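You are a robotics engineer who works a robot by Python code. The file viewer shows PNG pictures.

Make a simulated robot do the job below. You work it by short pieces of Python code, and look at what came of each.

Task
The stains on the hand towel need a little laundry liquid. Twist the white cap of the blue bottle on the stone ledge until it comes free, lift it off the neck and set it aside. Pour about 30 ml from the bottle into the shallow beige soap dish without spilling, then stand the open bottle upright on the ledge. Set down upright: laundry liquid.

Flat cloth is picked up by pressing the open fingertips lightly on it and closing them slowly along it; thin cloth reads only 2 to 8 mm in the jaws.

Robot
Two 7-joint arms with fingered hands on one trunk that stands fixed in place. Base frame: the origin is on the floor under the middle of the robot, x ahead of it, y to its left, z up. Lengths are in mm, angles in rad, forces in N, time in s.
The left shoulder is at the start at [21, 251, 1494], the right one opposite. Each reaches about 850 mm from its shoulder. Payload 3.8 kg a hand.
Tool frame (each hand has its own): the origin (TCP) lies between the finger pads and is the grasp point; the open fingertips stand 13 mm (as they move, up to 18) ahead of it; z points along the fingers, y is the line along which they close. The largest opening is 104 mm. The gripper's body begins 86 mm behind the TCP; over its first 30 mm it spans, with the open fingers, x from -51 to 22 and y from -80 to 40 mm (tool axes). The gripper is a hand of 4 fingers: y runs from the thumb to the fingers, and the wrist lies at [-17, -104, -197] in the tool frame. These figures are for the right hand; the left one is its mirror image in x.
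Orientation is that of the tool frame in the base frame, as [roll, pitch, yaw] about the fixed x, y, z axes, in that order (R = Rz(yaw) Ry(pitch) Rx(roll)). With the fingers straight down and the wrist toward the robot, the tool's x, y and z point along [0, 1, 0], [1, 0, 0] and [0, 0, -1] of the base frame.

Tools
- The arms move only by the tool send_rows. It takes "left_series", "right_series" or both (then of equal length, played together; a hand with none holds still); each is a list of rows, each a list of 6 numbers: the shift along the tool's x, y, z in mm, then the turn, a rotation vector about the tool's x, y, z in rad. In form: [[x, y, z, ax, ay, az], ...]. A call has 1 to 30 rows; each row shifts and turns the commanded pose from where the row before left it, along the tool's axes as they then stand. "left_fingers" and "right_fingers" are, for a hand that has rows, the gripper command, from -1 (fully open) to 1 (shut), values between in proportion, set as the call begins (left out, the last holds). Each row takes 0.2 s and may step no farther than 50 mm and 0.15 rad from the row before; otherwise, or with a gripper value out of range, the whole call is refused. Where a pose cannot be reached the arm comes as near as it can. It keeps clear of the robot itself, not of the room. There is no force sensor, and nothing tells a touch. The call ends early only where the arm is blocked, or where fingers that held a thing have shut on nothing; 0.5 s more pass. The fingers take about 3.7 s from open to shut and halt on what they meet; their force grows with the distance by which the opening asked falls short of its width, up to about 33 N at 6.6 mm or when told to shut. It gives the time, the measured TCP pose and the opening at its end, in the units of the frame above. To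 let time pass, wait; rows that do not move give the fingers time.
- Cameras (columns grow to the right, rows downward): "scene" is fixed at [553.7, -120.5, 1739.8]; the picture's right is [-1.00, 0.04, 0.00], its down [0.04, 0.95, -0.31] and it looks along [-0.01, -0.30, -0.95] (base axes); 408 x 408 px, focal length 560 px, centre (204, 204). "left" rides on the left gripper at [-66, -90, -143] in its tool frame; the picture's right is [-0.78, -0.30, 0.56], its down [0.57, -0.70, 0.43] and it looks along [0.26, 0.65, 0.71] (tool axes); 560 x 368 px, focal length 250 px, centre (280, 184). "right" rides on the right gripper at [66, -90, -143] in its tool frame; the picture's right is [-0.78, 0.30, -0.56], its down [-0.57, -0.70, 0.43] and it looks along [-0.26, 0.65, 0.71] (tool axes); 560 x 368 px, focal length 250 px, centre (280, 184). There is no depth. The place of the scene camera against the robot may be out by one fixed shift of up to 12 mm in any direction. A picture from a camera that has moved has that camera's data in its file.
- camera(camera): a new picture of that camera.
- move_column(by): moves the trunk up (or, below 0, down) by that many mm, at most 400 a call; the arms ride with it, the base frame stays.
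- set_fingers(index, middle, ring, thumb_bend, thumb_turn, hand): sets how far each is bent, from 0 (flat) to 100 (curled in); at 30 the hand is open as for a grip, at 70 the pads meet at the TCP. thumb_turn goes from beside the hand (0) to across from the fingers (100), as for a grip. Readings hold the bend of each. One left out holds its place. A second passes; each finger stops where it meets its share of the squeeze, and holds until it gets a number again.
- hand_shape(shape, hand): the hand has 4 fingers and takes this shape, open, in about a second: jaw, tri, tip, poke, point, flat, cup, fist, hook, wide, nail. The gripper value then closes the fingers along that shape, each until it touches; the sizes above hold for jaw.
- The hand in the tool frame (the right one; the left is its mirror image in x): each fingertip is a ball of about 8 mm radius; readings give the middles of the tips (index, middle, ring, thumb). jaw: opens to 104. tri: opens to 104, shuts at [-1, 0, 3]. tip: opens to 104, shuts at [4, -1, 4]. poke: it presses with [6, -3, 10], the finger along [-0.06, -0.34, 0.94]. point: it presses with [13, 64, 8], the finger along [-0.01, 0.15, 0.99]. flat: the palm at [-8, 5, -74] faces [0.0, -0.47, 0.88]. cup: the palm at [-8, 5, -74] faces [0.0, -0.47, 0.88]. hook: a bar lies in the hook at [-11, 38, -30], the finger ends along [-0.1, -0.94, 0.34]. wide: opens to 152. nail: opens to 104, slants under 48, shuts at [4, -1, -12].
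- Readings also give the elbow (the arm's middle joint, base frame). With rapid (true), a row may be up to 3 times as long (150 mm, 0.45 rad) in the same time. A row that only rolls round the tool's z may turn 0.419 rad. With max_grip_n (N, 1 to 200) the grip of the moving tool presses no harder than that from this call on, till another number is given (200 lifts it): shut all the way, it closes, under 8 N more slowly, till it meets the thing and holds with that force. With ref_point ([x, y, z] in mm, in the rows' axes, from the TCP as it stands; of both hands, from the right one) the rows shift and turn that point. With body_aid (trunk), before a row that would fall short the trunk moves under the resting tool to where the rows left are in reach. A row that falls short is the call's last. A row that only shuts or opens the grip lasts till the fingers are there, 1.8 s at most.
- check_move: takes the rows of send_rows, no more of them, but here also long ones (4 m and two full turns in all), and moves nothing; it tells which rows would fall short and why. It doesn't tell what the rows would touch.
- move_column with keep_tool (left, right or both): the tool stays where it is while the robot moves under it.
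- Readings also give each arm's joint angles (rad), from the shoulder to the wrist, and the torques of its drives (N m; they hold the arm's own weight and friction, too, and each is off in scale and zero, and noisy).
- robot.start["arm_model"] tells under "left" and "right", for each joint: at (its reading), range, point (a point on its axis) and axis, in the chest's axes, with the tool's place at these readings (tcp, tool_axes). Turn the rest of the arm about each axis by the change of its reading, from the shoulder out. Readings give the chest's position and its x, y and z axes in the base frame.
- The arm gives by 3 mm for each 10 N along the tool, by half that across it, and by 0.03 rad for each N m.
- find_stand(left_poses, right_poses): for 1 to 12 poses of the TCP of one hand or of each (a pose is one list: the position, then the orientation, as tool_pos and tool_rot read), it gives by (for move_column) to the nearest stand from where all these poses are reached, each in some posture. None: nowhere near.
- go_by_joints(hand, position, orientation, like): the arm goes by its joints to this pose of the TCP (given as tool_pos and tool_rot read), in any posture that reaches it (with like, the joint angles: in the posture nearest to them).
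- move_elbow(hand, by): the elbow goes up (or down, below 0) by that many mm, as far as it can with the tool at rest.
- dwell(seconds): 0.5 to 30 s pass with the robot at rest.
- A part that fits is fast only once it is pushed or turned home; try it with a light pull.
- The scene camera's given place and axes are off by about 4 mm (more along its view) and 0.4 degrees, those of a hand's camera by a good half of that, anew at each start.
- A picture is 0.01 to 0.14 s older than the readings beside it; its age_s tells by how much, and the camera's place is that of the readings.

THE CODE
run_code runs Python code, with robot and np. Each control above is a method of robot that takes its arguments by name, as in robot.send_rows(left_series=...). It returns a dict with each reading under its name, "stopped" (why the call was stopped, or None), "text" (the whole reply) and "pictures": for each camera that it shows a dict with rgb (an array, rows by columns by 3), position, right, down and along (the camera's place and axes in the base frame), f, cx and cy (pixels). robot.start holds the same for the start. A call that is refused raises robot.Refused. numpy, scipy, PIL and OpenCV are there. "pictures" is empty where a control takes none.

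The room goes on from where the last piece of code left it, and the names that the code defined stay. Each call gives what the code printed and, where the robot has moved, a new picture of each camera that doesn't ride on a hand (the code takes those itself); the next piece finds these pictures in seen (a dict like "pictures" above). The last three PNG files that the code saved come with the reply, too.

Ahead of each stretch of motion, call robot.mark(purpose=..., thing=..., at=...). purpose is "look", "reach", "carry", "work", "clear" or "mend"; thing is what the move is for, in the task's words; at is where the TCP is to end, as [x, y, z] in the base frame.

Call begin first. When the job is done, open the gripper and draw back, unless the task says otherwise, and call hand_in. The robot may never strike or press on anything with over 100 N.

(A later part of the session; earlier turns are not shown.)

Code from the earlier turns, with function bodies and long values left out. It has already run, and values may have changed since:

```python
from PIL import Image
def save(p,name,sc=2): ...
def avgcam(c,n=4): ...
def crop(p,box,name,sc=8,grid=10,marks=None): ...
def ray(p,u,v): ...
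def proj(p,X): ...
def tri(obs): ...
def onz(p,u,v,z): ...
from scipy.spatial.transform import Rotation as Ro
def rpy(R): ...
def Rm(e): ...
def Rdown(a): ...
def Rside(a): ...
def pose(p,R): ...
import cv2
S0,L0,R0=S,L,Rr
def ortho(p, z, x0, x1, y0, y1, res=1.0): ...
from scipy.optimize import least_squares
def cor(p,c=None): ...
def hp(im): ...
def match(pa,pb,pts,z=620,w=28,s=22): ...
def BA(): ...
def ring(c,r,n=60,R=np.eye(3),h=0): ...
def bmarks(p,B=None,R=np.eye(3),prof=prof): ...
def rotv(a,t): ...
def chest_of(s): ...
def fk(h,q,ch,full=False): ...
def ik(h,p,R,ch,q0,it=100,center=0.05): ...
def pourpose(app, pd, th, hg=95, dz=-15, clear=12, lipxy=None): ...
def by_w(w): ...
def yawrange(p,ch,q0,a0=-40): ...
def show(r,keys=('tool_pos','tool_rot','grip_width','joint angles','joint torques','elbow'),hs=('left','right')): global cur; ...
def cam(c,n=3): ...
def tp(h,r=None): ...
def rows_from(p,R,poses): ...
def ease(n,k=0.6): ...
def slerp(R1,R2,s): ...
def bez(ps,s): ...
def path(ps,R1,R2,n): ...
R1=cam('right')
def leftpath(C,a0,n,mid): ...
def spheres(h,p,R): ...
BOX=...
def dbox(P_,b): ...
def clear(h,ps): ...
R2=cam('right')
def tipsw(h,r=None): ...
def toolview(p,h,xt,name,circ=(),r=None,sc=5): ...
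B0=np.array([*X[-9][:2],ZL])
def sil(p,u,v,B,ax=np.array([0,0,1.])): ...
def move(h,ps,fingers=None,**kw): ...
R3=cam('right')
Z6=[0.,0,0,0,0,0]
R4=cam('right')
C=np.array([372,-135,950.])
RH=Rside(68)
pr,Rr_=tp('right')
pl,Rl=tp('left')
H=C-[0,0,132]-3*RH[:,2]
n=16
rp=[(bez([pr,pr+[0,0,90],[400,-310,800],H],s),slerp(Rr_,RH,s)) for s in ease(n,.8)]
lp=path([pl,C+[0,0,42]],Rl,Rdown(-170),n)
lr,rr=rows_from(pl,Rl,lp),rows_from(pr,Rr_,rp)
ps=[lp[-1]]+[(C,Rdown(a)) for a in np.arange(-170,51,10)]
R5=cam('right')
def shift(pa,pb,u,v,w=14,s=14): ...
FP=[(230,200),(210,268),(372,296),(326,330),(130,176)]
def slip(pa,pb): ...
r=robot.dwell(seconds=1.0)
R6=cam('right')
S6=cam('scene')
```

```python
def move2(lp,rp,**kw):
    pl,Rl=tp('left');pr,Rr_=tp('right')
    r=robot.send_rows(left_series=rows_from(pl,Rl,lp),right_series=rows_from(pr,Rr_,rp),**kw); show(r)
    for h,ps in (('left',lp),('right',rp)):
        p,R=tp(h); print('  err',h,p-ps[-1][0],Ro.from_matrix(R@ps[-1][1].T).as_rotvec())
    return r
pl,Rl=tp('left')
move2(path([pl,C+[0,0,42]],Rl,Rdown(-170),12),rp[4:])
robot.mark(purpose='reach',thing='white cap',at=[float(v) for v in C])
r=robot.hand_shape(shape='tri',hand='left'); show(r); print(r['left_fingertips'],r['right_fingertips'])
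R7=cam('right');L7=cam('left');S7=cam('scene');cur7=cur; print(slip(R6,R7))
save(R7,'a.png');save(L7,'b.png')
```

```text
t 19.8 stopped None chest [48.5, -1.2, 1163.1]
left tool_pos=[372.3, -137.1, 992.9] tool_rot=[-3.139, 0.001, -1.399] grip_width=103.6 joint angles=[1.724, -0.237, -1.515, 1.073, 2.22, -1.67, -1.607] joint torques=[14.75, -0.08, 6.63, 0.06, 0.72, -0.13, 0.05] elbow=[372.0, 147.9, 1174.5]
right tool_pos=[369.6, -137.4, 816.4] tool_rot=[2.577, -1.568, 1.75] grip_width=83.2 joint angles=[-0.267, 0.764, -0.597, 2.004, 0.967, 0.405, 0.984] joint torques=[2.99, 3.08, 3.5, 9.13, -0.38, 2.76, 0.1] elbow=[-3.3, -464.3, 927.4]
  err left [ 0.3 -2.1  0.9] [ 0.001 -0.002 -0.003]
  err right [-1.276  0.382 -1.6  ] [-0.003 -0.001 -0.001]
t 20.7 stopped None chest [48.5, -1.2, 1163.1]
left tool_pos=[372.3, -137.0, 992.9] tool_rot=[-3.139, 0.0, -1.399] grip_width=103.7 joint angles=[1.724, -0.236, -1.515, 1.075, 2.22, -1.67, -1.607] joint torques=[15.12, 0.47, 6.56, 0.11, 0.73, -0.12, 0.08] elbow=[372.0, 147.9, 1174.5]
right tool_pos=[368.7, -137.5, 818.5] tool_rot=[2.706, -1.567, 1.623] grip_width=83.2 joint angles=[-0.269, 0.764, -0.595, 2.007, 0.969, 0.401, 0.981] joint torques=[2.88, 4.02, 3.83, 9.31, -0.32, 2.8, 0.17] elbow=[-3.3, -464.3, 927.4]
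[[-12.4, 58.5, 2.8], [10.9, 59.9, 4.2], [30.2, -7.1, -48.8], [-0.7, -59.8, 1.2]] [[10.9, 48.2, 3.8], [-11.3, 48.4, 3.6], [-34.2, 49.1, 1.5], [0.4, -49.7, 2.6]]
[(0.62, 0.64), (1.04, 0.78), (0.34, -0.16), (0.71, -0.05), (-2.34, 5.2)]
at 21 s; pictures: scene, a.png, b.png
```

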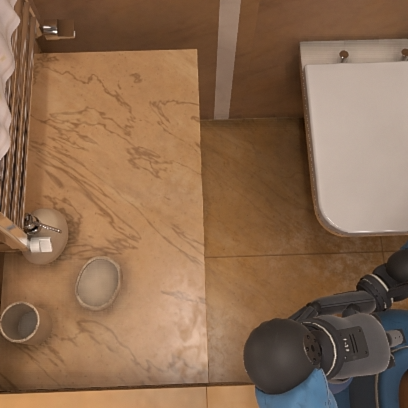

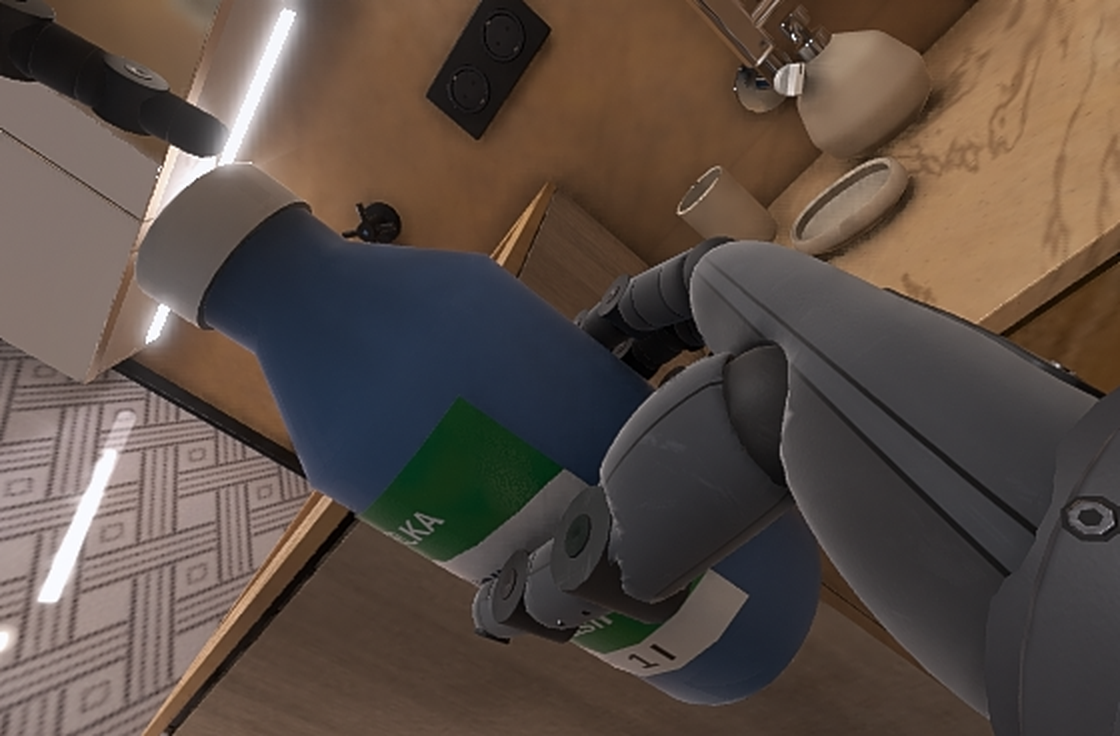

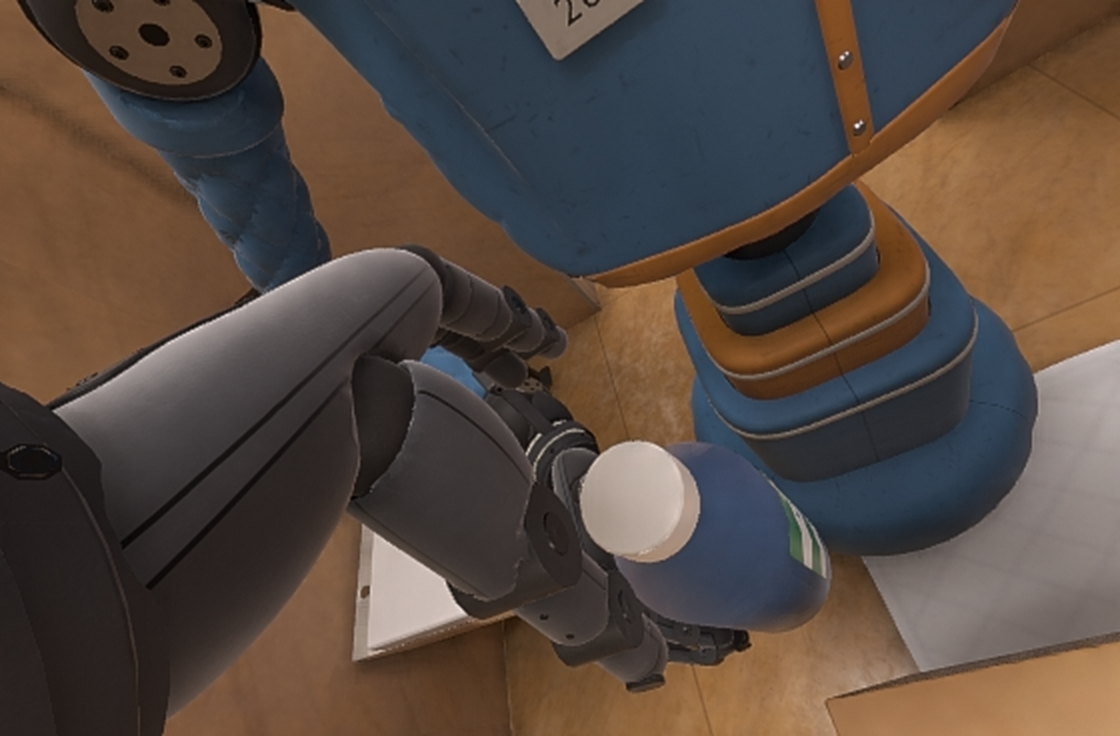

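```python
from scipy.ndimage import map_coordinates,gaussian_filter
def edge_find(p,uv,nrm,s=4):
    im=gaussian_filter(p['rgb'].astype(float),(0.5,0.5,0)); ts=np.arange(-s,s+.01,.25)
    Q=uv[:,None,:]+ts[None,:,None]*nrm[:,None,:]-0.5
    V=np.stack([map_coordinates(im[...,c],[Q[...,1],Q[...,0]],order=3,mode='nearest') for c in range(3)],-1)
    g=np.linalg.norm(np.gradient(V,axis=1),axis=2)*4; i=g.argmax(1)
    ok=(i>0)&(i<len(ts)-1)&(g.max(1)>7)
    return uv+ts[i][:,None]*nrm,ok
def frame_ax(ax):
    ax=ax/np.linalg.norm(ax); e1=np.cross([0,1,0.01],ax); e1/=np.linalg.norm(e1); return np.stack([e1,np.cross(ax,e1),ax],1)
def model_edges(q,B,ax,segs,rings):
    F=frame_ax(ax); c=F.T@(q['position']-B); D=np.hypot(c[0],c[1]); ph=np.arctan2(c[1],c[0]); P_=[];T=[]
    pt=lambda h,r,a: B+F@np.array([r*np.cos(a),r*np.sin(a),h])
    for (h0,r0),(h1,r1),n in segs:
        k=(r1-r0)/(h1-h0); ca=np.clip((r0+k*(c[2]-h0))/D,-1,1)
        for sg in(-1,1):
            a=ph+sg*np.arccos(ca)
            for s in np.linspace(.12,.88,n):
                h=h0+s*(h1-h0); r=r0+s*(r1-r0); P_.append(pt(h,r,a)); T.append(pt(h+.1,r+.1*k,a))
    for h,r,span,n in rings:
        for a in ph+np.radians(np.linspace(-span,span,n)): P_.append(pt(h,r,a)); T.append(pt(h,r,a+.01))
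    uv=proj(q,np.array(P_)); t=proj(q,np.array(T))-uv; t/=np.linalg.norm(t,axis=1)[:,None]
    return uv,np.stack([-t[:,1],t[:,0]],1)
SH=dict(R=44.,hs=153.,rn=21.5,hn=187.,rc=23.5,hc0=202.,hc1=220.)
def parts(sh,q,B,ax):
    segs=[((5,sh['R']),(sh['hs'],sh['R']),14),((sh['hs'],sh['R']),(sh['hn'],sh['rn']),7),((sh['hn'],sh['rn']),(sh['hc0']-2,sh['rn']),3),((sh['hc0'],sh['rc']),(sh['hc1'],sh['rc']),4)]
    above=(q['position']-B)@ax>sh['hc1']
    if above: segs=[segs[0],segs[3]]
    return segs,[(sh['hc1'],sh['rc'],172 if above else 75,24 if above else 12),(sh['hc0'],sh['rc'],75,12),(1,sh['R']-1,60,12)]
def fit_bottle(pics,B,ax,free=(),parts=parts,iters=(5,3,2),fixax=False):
    x=np.array([*B,ax[0]/ax[2],ax[1]/ax[2]]+[SH[k] for k in free]); x00=x.copy()
    def un(x):
        a=np.array([x[3],x[4],1]); sh=dict(SH); sh.update(zip(free,x[5:])); return x[:3],a/np.linalg.norm(a),sh
    def me(q,x):
        B,a,sh=un(x); return model_edges(q,B,a,*parts(sh,q,B,a))
    for s in iters:
        ob=[]
        for q in pics:
            uv,n=me(q,x); e,ok=edge_find(q,uv,n,s); ob.append((e,n,ok))
        f=lambda x: np.concatenate([((me(q,x)[0]-e)*n).sum(1)[ok] for q,(e,n,ok) in zip(pics,ob)]+[(x[3:5]-x00[3:5])*(1e4 if fixax else 1)])
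        so=least_squares(f,x,loss='cauchy',f_scale=0.5,x_scale=[1,1,1,.01,.01]+[1]*len(free)); x=so.x
    print('  med res',np.median(np.abs(so.fun)).round(2),len(so.fun))
    return (*un(x),[me(q,x)[0] for q in pics])
up=np.array([0,0,1.])
B,a,sh,_=fit_bottle([cor(p) for p in (S0,L0,R0,R1,R2,R3)],B0,up,free=tuple(SH),fixax=True); print(B,a,sh); SH.update(sh); B00=B
pr,Rr_=tp('right'); Bg=pr+3*Rr_[:,2]-[0,0,89]
for pics in ([R7],[L7],[R7,L7]):
    B,a,_,mk=fit_bottle([cor(p) for p in pics],Bg,up,iters=(8,5,3,2)); print(B,a,'cap',B+a*SH['hc1'])
crop(R7,(40,50,440,368),'a.png',3,marks=mk[0]);crop(L7,(270,200,430,330),'b.png',6,marks=mk[1])
```

```text
med res 0.27 431
[ 611.802 -322.19   612.409] [-0.  0.  1.] {'R': np.float64(44.02441338263257), 'hs': np.float64(149.763208202917), 'rn': np.float64(21.62431854797974), 'hn': np.float64(183.7472496860502), 'rc': np.float64(23.766554181785498), 'hc0': np.float64(199.95821437602436), 'hc1': np.float64(217.43862297621973)}
  med res 0.37 78
[ 370.132 -134.244  730.97 ] [0.026 0.009 1.   ] cap [ 375.789 -132.277  948.326]
  med res 0.23 85
[ 371.667 -132.316  730.66 ] [ 0.009 -0.001  1.   ] cap [ 373.531 -132.555  948.091]
  med res 0.53 153
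[ 371.243 -134.234  730.356] [0.011 0.006 1.   ] cap [ 373.552 -132.877  947.778]
at 21 s; pictures: a.png, b.png
```

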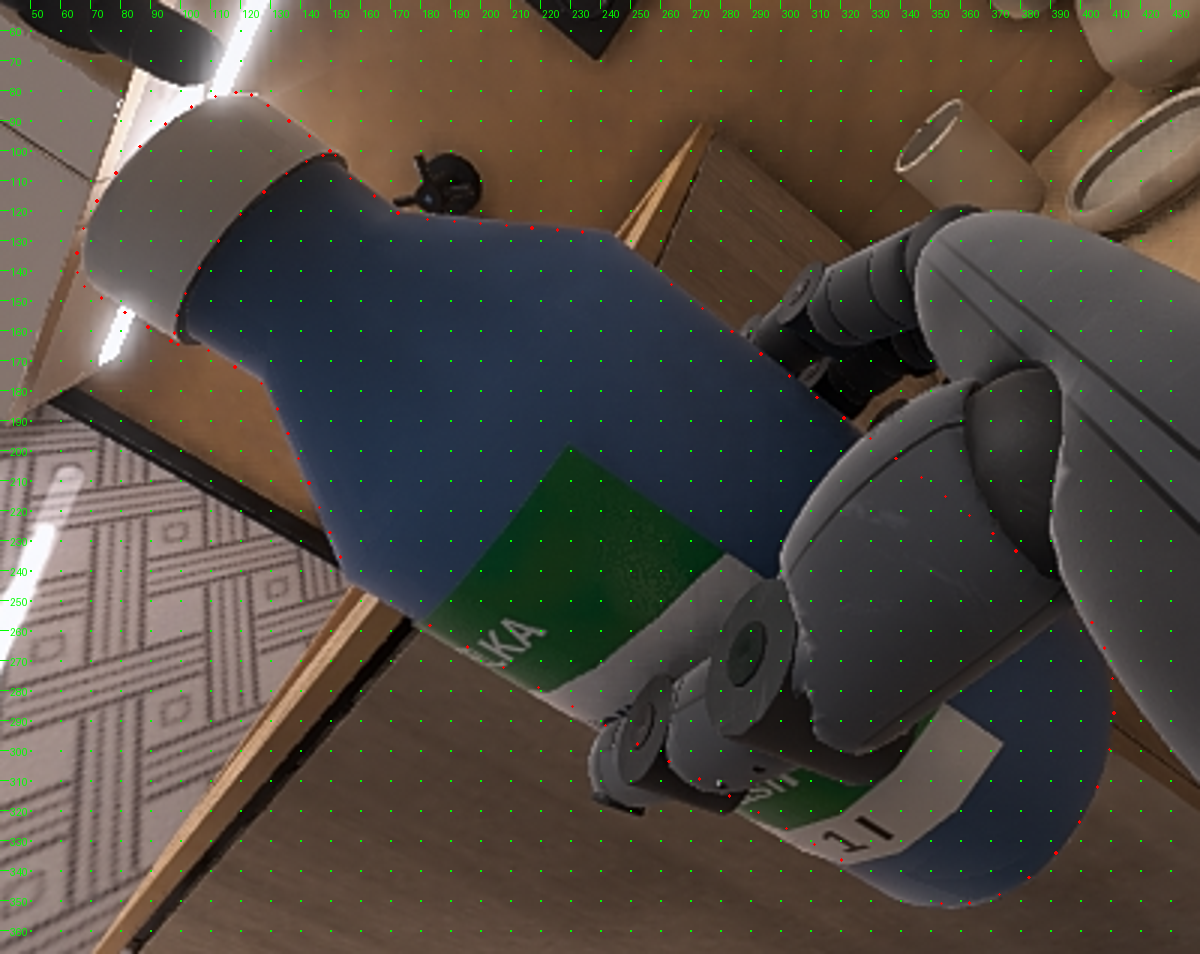

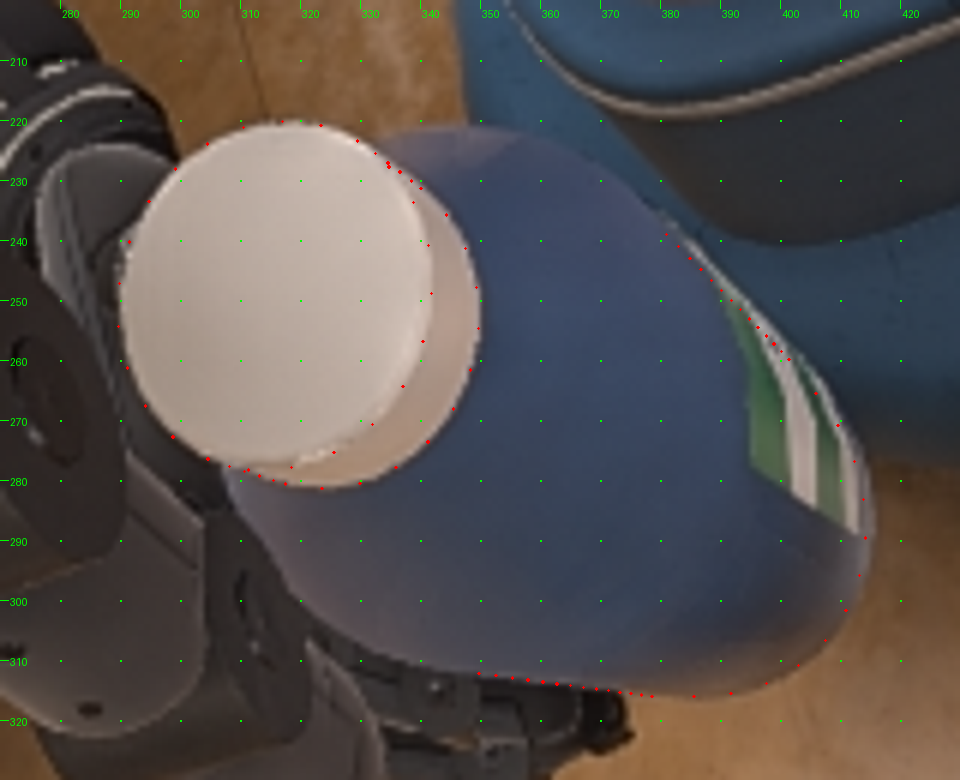

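```python
AX=np.array([0.012,0.004,1.]);AX/=np.linalg.norm(AX)
TL=Ro.from_rotvec(np.cross(up,AX)).as_matrix()
CT=np.array([373.7,-132.7,948.])
def cappose(a,dz=0):
    R=TL@Rdown(a); return CT+AX*(-4+dz)-R@np.array([0,0.5,0]),R
pl,Rl=tp('left'); p1,R1_=cappose(-175)
move('left',path([pl,p1+[0,0,20],p1],Rl,R1_,5),fingers=-0.25)
r=robot.send_rows(left_series=[Z6,Z6,Z6],left_fingers=1); show(r); print(r['left_fingertips'],r['right_fingertips'])
R8=cam('right');L8=cam('left');cur8=cur; print(slip(R7,R8))
crop(R8,(0,0,280,250),'a.png',4,grid=0);save(L8,'b.png')
```

```text
t 22.2 stopped None chest [48.6, -1.2, 1162.8]
left tool_pos=[373.6, -132.1, 944.4] tool_rot=[3.125, -0.008, -1.485] grip_width=64.0 joint angles=[1.646, -0.251, -1.576, 1.038, 2.182, -1.669, -1.744] joint torques=[15.22, -0.13, 6.51, 0.72, 0.7, -0.12, 0.12] elbow=[366.0, 146.2, 1148.7]
  err [-0.55   0.572  0.406] [-0.005  0.004 -0.002]
t 24.5 stopped None chest [48.6, -1.2, 1162.7]
left tool_pos=[373.6, -132.1, 944.3] tool_rot=[3.127, -0.006, -1.483] grip_width=34.8 joint angles=[1.646, -0.251, -1.576, 1.04, 2.18, -1.669, -1.742] joint torques=[15.75, -0.21, 6.47, 0.41, 0.64, -0.11, 0.05] elbow=[366.0, 146.2, 1148.7]
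right tool_pos=[368.9, -137.7, 818.1] tool_rot=[-2.527, -1.567, 0.571] grip_width=83.2 joint angles=[-0.271, 0.763, -0.592, 2.009, 0.972, 0.398, 0.979] joint torques=[2.4, 3.18, 3.71, 9.44, -0.38, 2.65, 0.05] elbow=[-9.9, -462.6, 927.5]
[[-8.4, 27.1, 4.3], [11.1, 27.0, 3.8], [30.0, -5.6, -61.5], [1.0, -28.6, 3.8]] [[10.9, 48.2, 3.8], [-11.3, 48.4, 3.6], [-34.2, 48.3, 0.2], [0.4, -49.7, 2.6]]
[(-0.65, -0.13), (-0.04, -0.07), (0.13, -0.1), (0.13, -0.04), (-0.13, 0.24)]
at 24 s; pictures: scene, a.png, b.png
```

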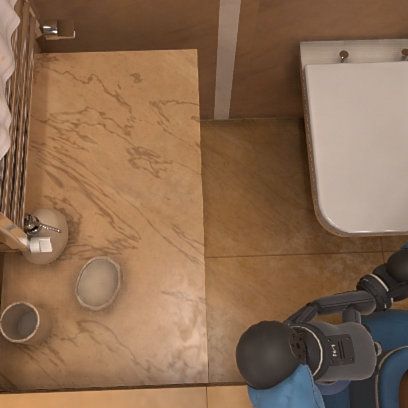

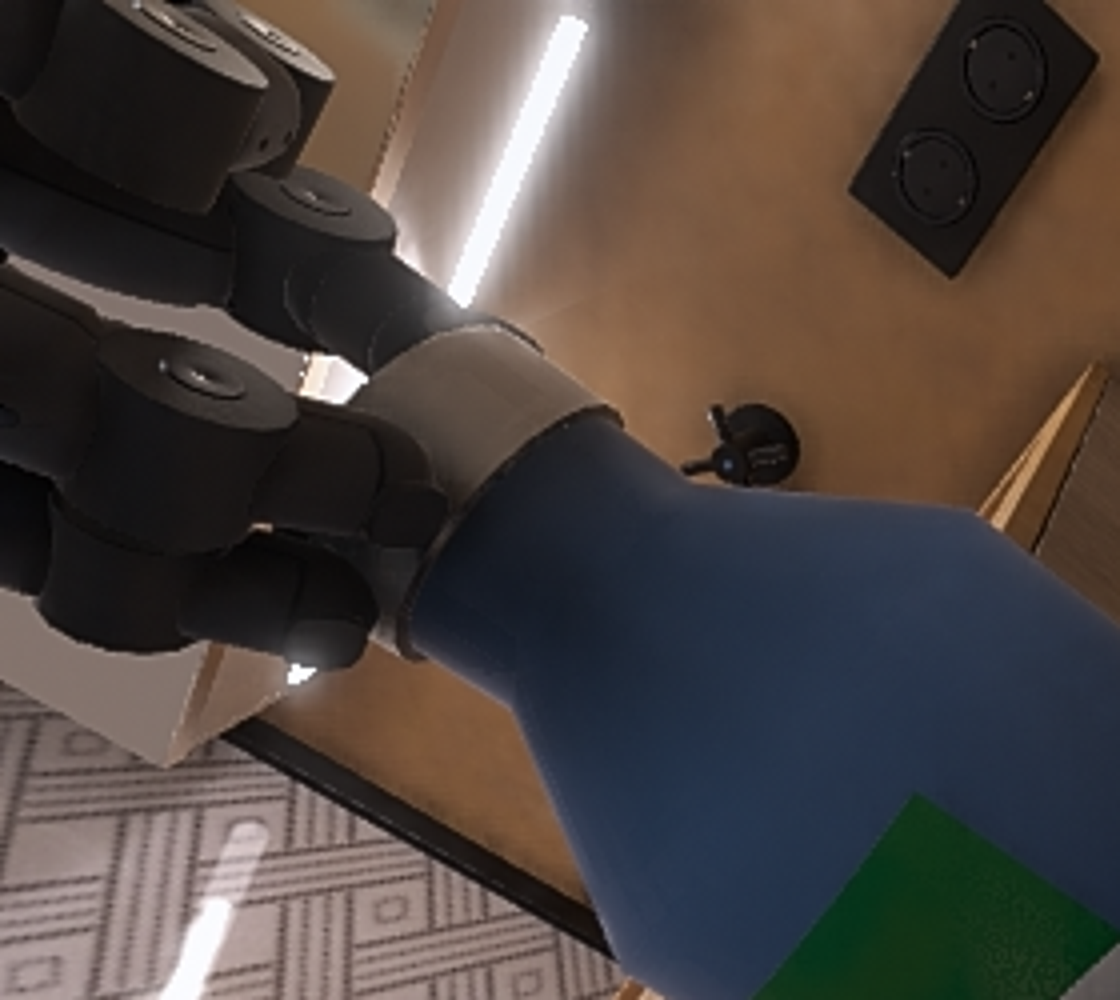

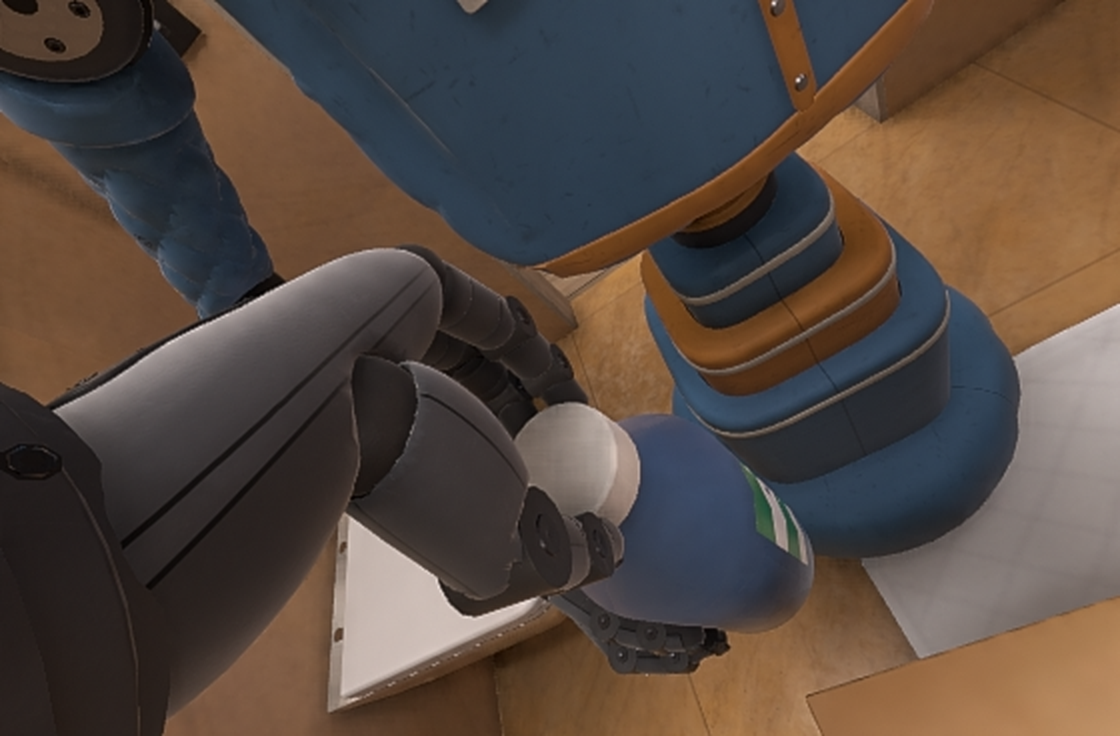

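```python
row=[0,0,-0.07,0,0,-0.14]
print(robot.check_move(left_series=[row]*30)['text'])
robot.mark(purpose='work',thing='white cap',at=[374,-132,947])
r=robot.send_rows(left_series=[[0,0,0,0,0,-0.07]]+[row]*8); show(r); print(r['left_fingertips'],r['right_fingertips'])
R9=cam('right');L9=cam('left');cur9=cur; print(slip(R8,R9))
def capstate(p,r=None):
    pr,Rr_=tp('right',r); Bg=pr+3*Rr_[:,2]-88*Rr_[:,0]
    B,a,sh,mk=fit_bottle([cor(p)],Bg,Rr_[:,0],free=('hc0','hc1'),iters=(8,5,3,2)); print('B',B,'ax',a,'cap bottom',round(sh['hc0'],2),'top',round(sh['hc1'],2)); return mk[0]
capstate(R7,cur7);capstate(R8,cur8);mk=capstate(R9)
crop(R9,(0,0,280,250),'a.png',4,grid=0,marks=mk);save(L9,'b.png')
```

```text
left hand would fall short: row 29, 30 (row 29: joint 2, 6 at its end (1 is at the shoulder); short by 1.0 mm and 0.122 rad; no clear posture reaches the last pose from here; it does with the tool turned by [-0.244, 0.105, 0.0] rad about the base axes; with body_aid the robot looks for a place from which the rows are in reach)
left fingertips at the last pose, as now bent (base frame): [[394.0, -110.0, 943.0], [376.0, -102.0, 943.0], [346.0, -124.0, 1009.0], [362.0, -156.0, 944.0]]
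t 26.9 stopped None chest [47.4, -0.6, 1164.3]
left tool_pos=[374.7, -131.3, 946.0] tool_rot=[3.136, 0.013, -0.293] grip_width=31.6 joint angles=[1.787, 0.117, -1.74, 1.686, 1.925, -0.794, -0.436] joint torques=[14.68, 0.32, 6.68, -0.77, -0.16, 0.53, 0.05] elbow=[386.3, 255.9, 1192.3]
right tool_pos=[369.0, -137.4, 818.2] tool_rot=[-2.077, -1.568, 0.125] grip_width=83.1 joint angles=[-0.262, 0.766, -0.6, 2.0, 0.967, 0.405, 0.99] joint torques=[2.93, 3.13, 4.28, 10.61, -0.38, 3.36, 0.13] elbow=[-4.9, -463.3, 927.5]
[[-9.3, 26.5, 3.9], [11.5, 25.9, 3.2], [29.6, -4.6, -64.6], [-2.2, -29.2, 2.8]] [[10.9, 48.2, 3.8], [-11.3, 48.4, 3.6], [-34.0, 49.5, 0.9], [0.4, -49.7, 2.6]]
[(-0.73, 0.03), (-0.04, 0.02), (0.52, -0.55), (0.91, -0.11), (0.29, 0.64)]
Traceback (most recent call last):
  File "code30", line 10, in <module>
    capstate(R7,cur7);capstate(R8,cur8);mk=capstate(R9)
    ~~~~~~~~^^^^^^^^^
  File "code30", line 9, in capstate
    B,a,sh,mk=fit_bottle([cor(p)],Bg,Rr_[:,0],free=('hc0','hc1'),iters=(8,5,3,2)); print('B',B,'ax',a,'cap bottom',round(sh['hc0'],2),'top',round(sh['hc1'],2)); return mk[0]
              ~~~~~~~~~~^^^^^^^^^^^^^^^^^^^^^^^^^^^^^^^^^^^^^^^^^^^^^^^^^^^^^^^^^
  File "code28", line 42, in fit_bottle
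    so=least_squares(f,x,loss='cauchy',f_scale=0.5,x_scale=[1,1,1,.01,.01]+[1]*len(free)); x=so.x
  File "code28", line 41, in <lambda>
    f=lambda x: np.concatenate([((me(q,x)[0]-e)*n).sum(1)[ok] for q,(e,n,ok) in zip(pics,ob)]+[(x[3:5]-x00[3:5])*(1e4 if fixax else 1)])
                                  ~~~~~~~~~~^~
ValueError: operands could not be broadcast together with shapes (84,2) (92,2)
at 27 s; pictures: scene
```

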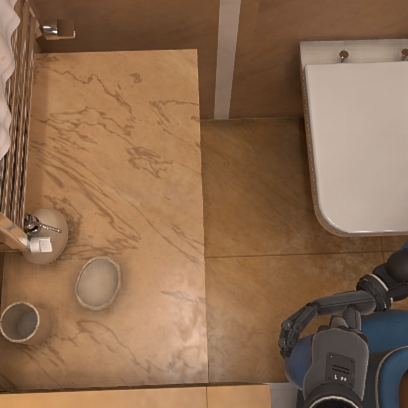

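```python
def strip(ps,box,name,sc=5,gam=0.7,cols=None,marks=None):
    ims=[]
    for i,p in enumerate(ps):
        q=dict(p); q['rgb']=(255*(p['rgb']/255.)**gam).astype(np.uint8); crop(q,box,'/tmp/_t.bmp',sc,marks=None if marks is None else marks[i]); ims.append(np.array(Image.open('/tmp/_t.bmp')))
    cols=cols or len(ims)
    while len(ims)%cols: ims.append(ims[0]*0)
    Image.fromarray(np.vstack([np.hstack(ims[i:i+cols]) for i in range(0,len(ims),cols)])).save(name)
strip([R8,R9],(50,60,190,200),'a.png');strip([L8,L9],(230,170,420,340),'b.png',4)
```

```text
at 27 s; pictures: a.png, b.png
```

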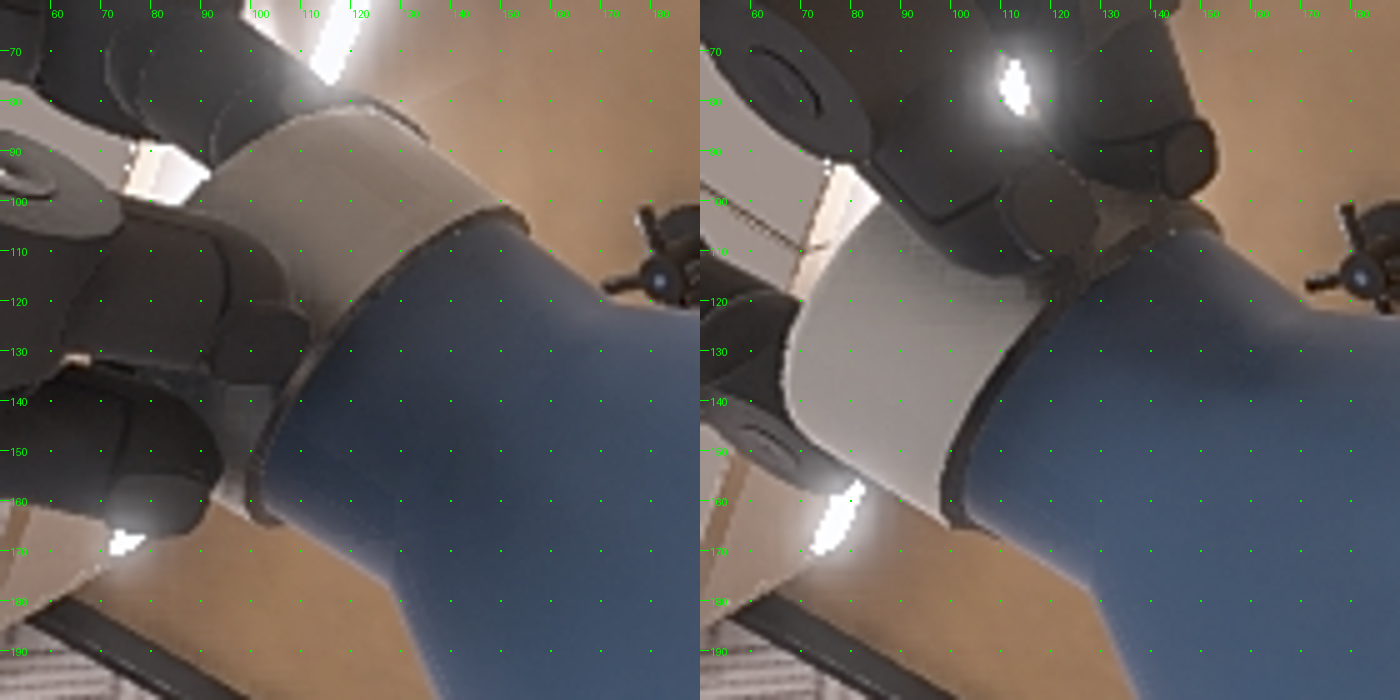

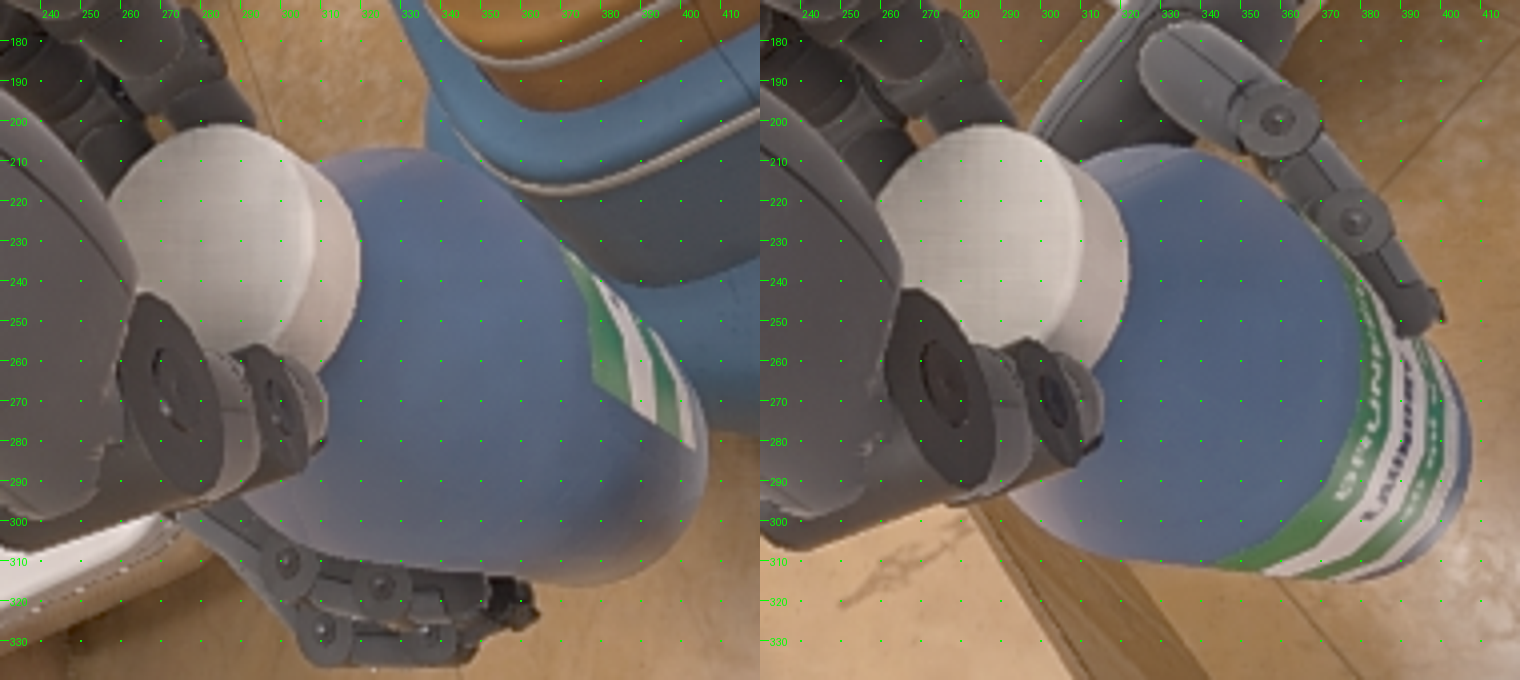

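```python
rows=[[0,0,-0.09,0,0,-0.14]]*18+[[0,0,-0.05,0,0,-0.07]]
t=robot.check_move(left_series=rows)['text']; print(t)
if t.startswith('every'):
    r=robot.send_rows(left_series=rows); show(r); print(r['left_fingertips'],r['right_fingertips'])
    R10=cam('right');L10=cam('left');cur10=cur; print(slip(R8,R10))
    strip([R8,R10],(50,60,190,200),'a.png');save(L10,'b.png')
```

```text
every row is in reach
left fingertips at the last pose, as now bent (base frame): [[400.0, -121.0, 942.0], [387.0, -106.0, 942.0], [353.0, -111.0, 1011.0], [354.0, -152.0, 944.0]]
t 31.2 stopped None chest [47.2, -1.7, 1163.6]
left tool_pos=[374.6, -132.0, 947.2] tool_rot=[-3.119, -0.003, 2.287] grip_width=31.2 joint angles=[1.738, -0.372, -1.648, 1.536, 1.292, -2.016, 2.56] joint torques=[12.37, 1.43, 5.91, -0.23, -0.61, -0.87, 0.06] elbow=[355.4, 106.5, 1171.3]
right tool_pos=[369.9, -136.6, 817.4] tool_rot=[1.434, -1.567, 2.898] grip_width=83.1 joint angles=[-0.262, 0.766, -0.6, 2.004, 0.965, 0.405, 0.986] joint torques=[2.54, 3.57, 4.11, 9.6, -0.26, 3.16, 0.24] elbow=[-3.3, -466.0, 929.7]
[[-9.3, 26.5, 3.9], [11.5, 25.9, 3.2], [29.6, -4.6, -64.6], [0.9, -28.3, 3.4]] [[10.9, 48.2, 3.8], [-10.8, 48.8, 3.3], [-34.0, 49.5, 0.9], [0.4, -49.7, 2.6]]
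[(-0.88, 0.14), (-0.03, 0.04), (0.69, -0.8), (1.32, -0.44), (0.02, 0.94)]
at 31 s; pictures: scene, a.png, b.png
```

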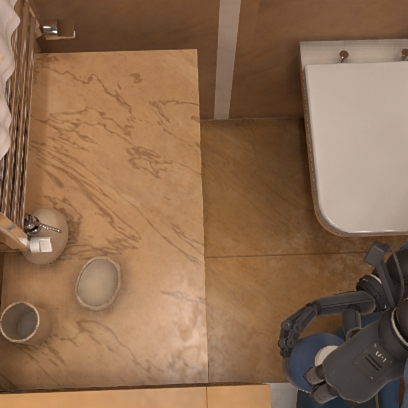

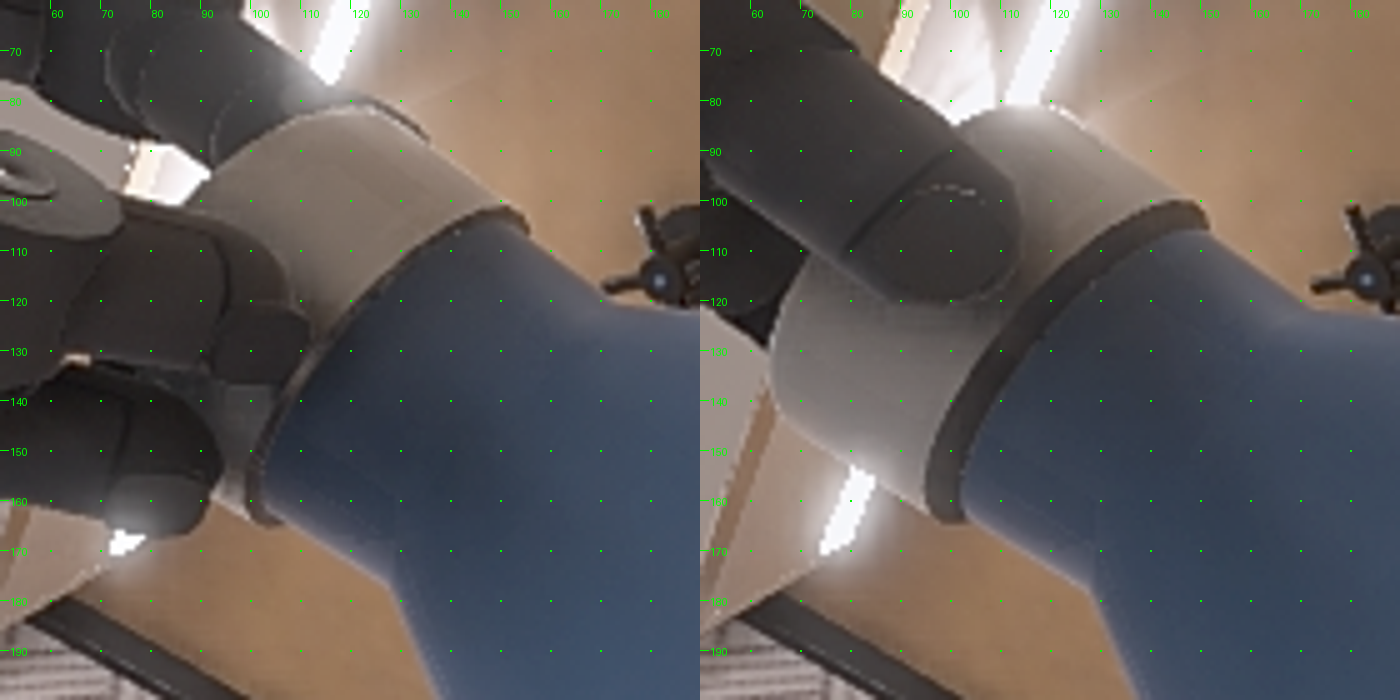

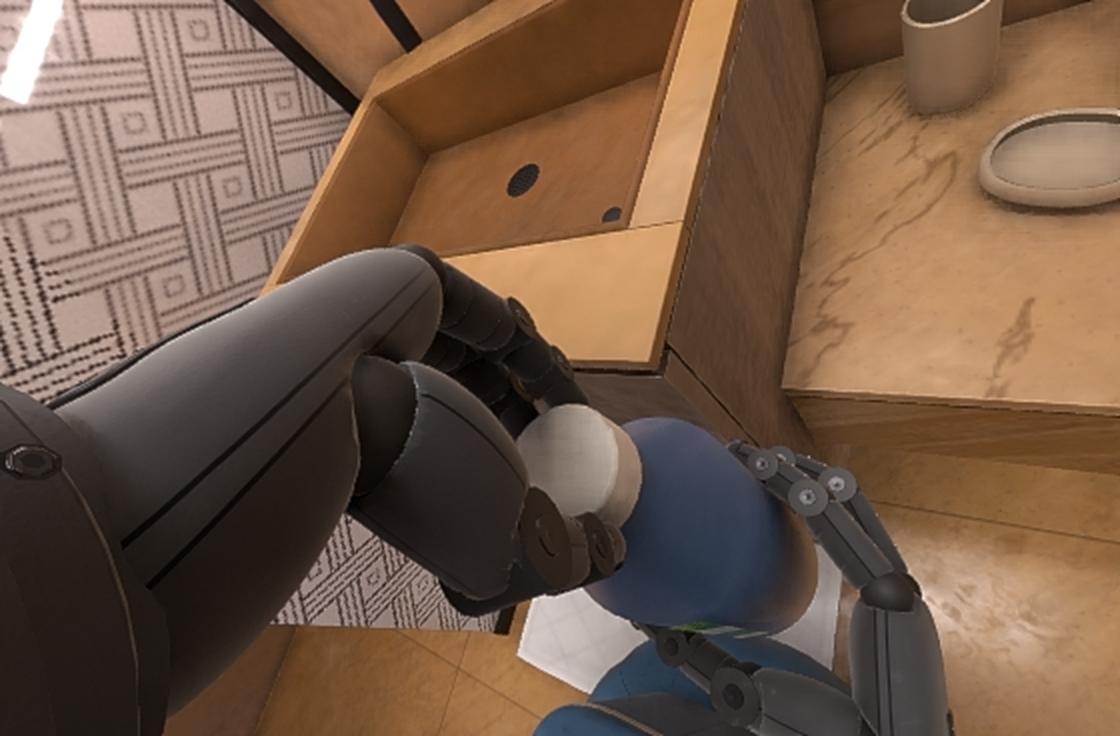

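```python
back=[0.12,0.22]+[0.28]*11+[0.22,0.12]; print(sum(back))
rows=[Z6]+[[0,0,0,0,0,b] for b in back]
t=robot.check_move(left_series=rows)['text']; print(t)
if t.startswith('every'):
    r=robot.send_rows(left_series=[Z6],left_fingers=-0.3); show(r,hs=('left',))
    if r['left_grip_width']>58:
        r=robot.send_rows(left_series=rows[1:]); show(r)
        R11=cam('right');L11=cam('left');cur11=cur; print(slip(R8,R11))
        save(L11,'b.png');strip([R10,R11],(50,60,190,200),'a.png')
        def capparts(sh,q,B,ax): return [((sh['hc0'],sh['rc']),(sh['hc1'],sh['rc']),2)],[(sh['hc1'],sh['rc'],172,36),(sh['hc0'],sh['rc'],75,14)]
        B,a,_,mk=fit_bottle([cor(L11)],CT+[0,0,2]-AX*SH['hc1'],AX,parts=capparts,fixax=True); print(B+a*SH['hc1'])
```

```text
3.7600000000000002
every row is in reach
left fingertips at the last pose, as now bent (base frame): [[348.0, -125.0, 943.0], [350.0, -145.0, 943.0], [382.0, -160.0, 1011.0], [402.0, -129.0, 943.0]]
t 32.9 stopped None chest [47.2, -1.8, 1163.6]
left tool_pos=[374.2, -131.7, 947.4] tool_rot=[-3.124, -0.004, 2.288] grip_width=67.6 joint angles=[1.738, -0.372, -1.649, 1.538, 1.292, -2.019, 2.562] joint torques=[12.43, 0.35, 6.67, -0.29, -0.43, -0.62, 0.06] elbow=[356.6, 105.6, 1175.2]
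t 36.4 stopped None chest [47.5, -1.5, 1163.8]
left tool_pos=[374.9, -131.7, 947.4] tool_rot=[3.125, -0.004, -1.463] grip_width=67.6 joint angles=[1.609, -0.244, -1.513, 1.049, 2.119, -1.693, -1.696] joint torques=[15.37, -0.61, 6.1, 0.91, 0.64, -0.09, 0.11] elbow=[369.2, 142.8, 1139.2]
right tool_pos=[369.7, -137.0, 817.5] tool_rot=[1.148, -1.568, -3.103] grip_width=83.3 joint angles=[-0.264, 0.766, -0.6, 2.004, 0.965, 0.408, 0.986] joint torques=[3.32, 3.3, 3.87, 9.22, -0.31, 2.81, 0.19] elbow=[-3.3, -466.0, 929.7]
[(-0.69, 0.23), (-0.26, 0.12), (0.24, -0.1), (0.3, -0.09), (0.26, 0.51)]
  med res 0.2 40
[ 374.432 -131.926  949.525]
at 36 s; pictures: scene, b.png, a.png
```

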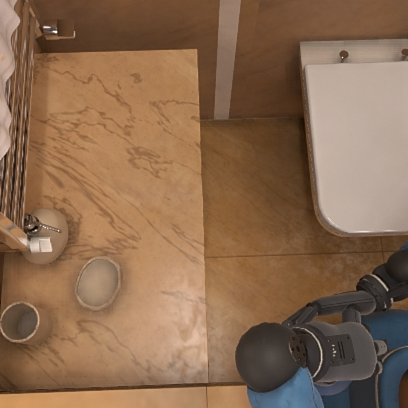

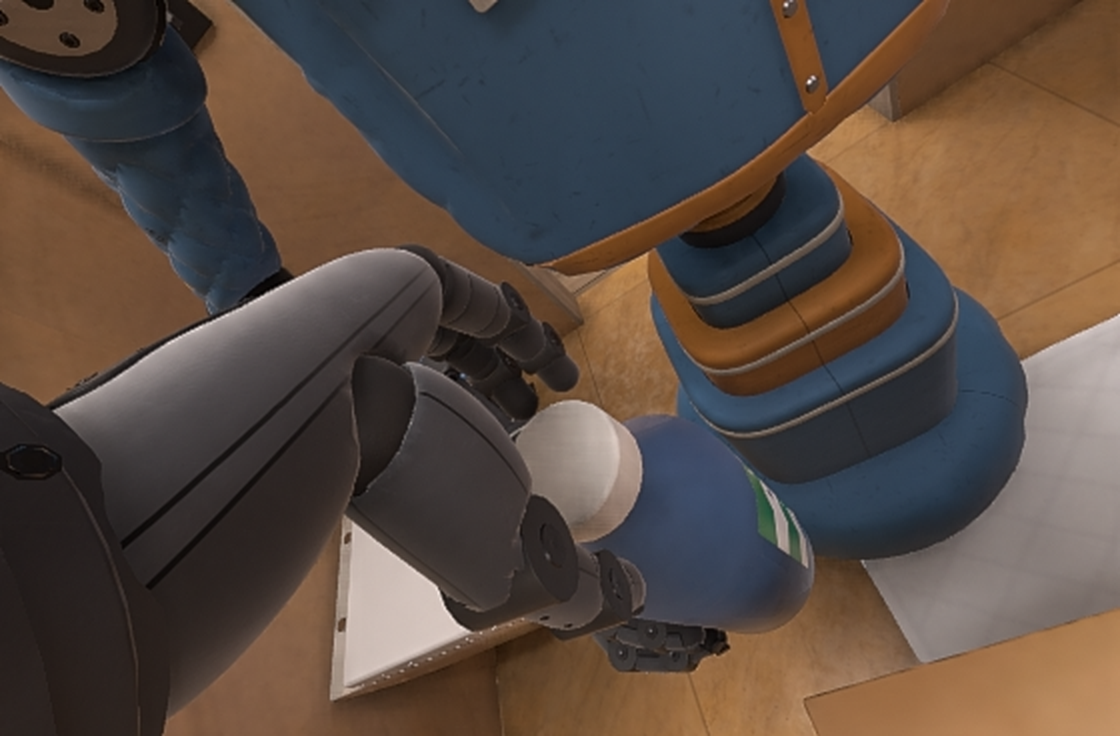

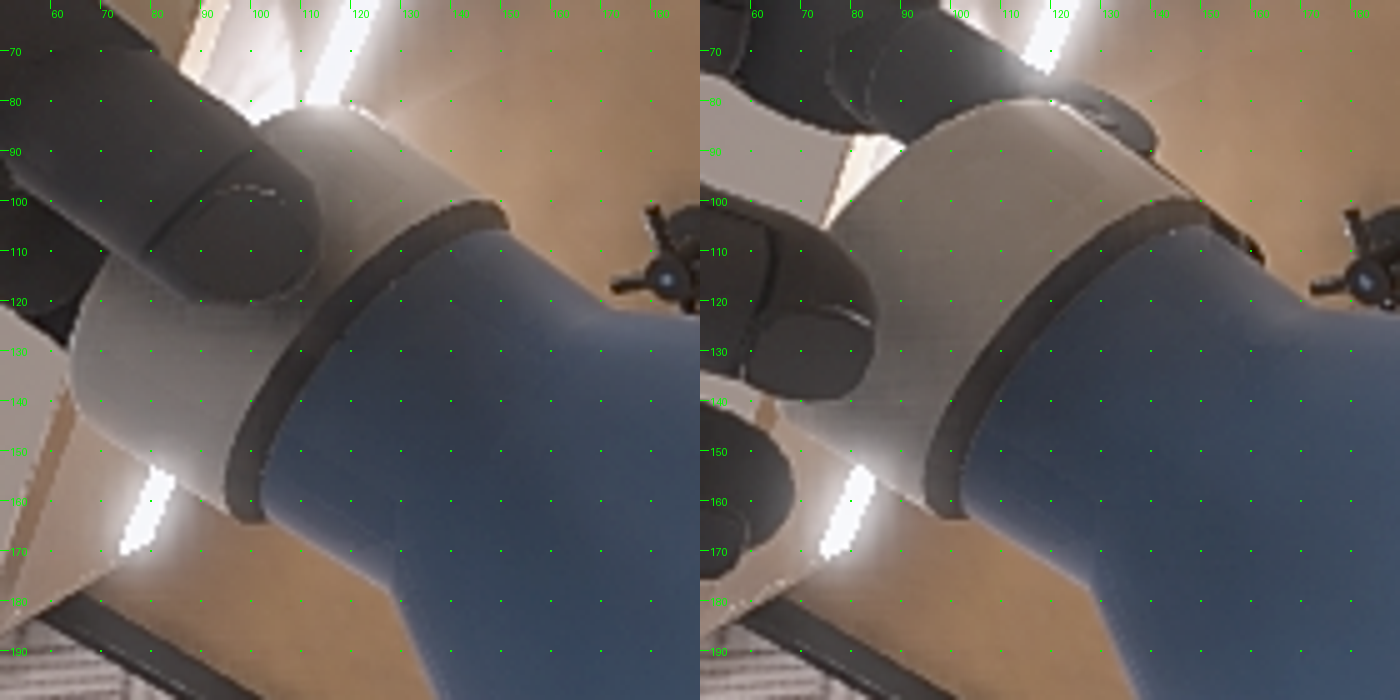

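```python
r=robot.send_rows(left_series=[[0,0,1.2,0,0,0],Z6,Z6,Z6,Z6],left_fingers=1); show(r,hs=('left',)); print(r['left_fingertips'])
rows=[[0,0,-0.04,0,0,-0.07]]+[[0,0,-0.09,0,0,-0.145]]*22+[[0,0,-0.7,0,0,-0.145]]*2+[[0,0,-1.2,0,0,-0.07]]
t=robot.check_move(left_series=rows)['text']; print(t)
if t.startswith('every') and r['left_grip_width']<42:
    r=robot.send_rows(left_series=rows); show(r); print(r['left_fingertips'],r['right_fingertips'])
    R12=cam('right');L12=cam('left');cur12=cur; print(slip(R8,R12))
    strip([R11,R12],(50,60,190,200),'a.png');save(L12,'b.png')
```

```text
t 37.9 stopped None chest [47.4, -1.6, 1163.8]
left tool_pos=[374.9, -131.1, 946.2] tool_rot=[3.123, -0.002, -1.463] grip_width=39.8 joint angles=[1.606, -0.248, -1.513, 1.044, 2.117, -1.695, -1.698] joint torques=[15.19, -0.98, 6.22, 0.35, 0.71, -0.17, 0.04] elbow=[370.5, 143.5, 1139.3]
[[-8.7, 27.2, 3.7], [10.8, 27.1, 4.0], [29.8, -7.2, -54.6], [0.3, -28.3, 3.2]]
every row is in reach
left fingertips at the last pose, as now bent (base frame): [[402.0, -124.0, 946.0], [391.0, -107.0, 946.0], [353.0, -110.0, 1006.0], [350.0, -147.0, 948.0]]
t 43.6 stopped None chest [47.1, -1.7, 1164.0]
left tool_pos=[375.4, -132.3, 951.9] tool_rot=[-3.124, -0.006, 2.155] grip_width=33.2 joint angles=[1.74, -0.34, -1.635, 1.602, 1.234, -1.997, 2.456] joint torques=[12.64, -0.11, 6.66, -0.02, -0.54, -0.55, 0.02] elbow=[355.4, 113.5, 1173.0]
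right tool_pos=[369.8, -137.0, 817.6] tool_rot=[1.148, -1.568, -3.103] grip_width=83.2 joint angles=[-0.262, 0.766, -0.602, 2.002, 0.965, 0.408, 0.988] joint torques=[2.87, 3.54, 3.88, 9.37, -0.35, 2.86, 0.17] elbow=[-3.3, -466.0, 929.7]
[[-9.3, 26.0, 4.0], [10.8, 25.7, 4.3], [30.3, -5.0, -64.8], [0.3, -28.3, 3.2]] [[11.3, 48.0, 4.1], [-10.8, 49.0, 4.0], [-34.4, 48.9, 1.2], [0.0, -50.0, 2.9]]
[(0.03, 0.52), (0.31, 0.0), (0.63, -0.24), (1.01, -0.31), (-0.08, 0.22)]
at 44 s; pictures: scene, a.png, b.png
```

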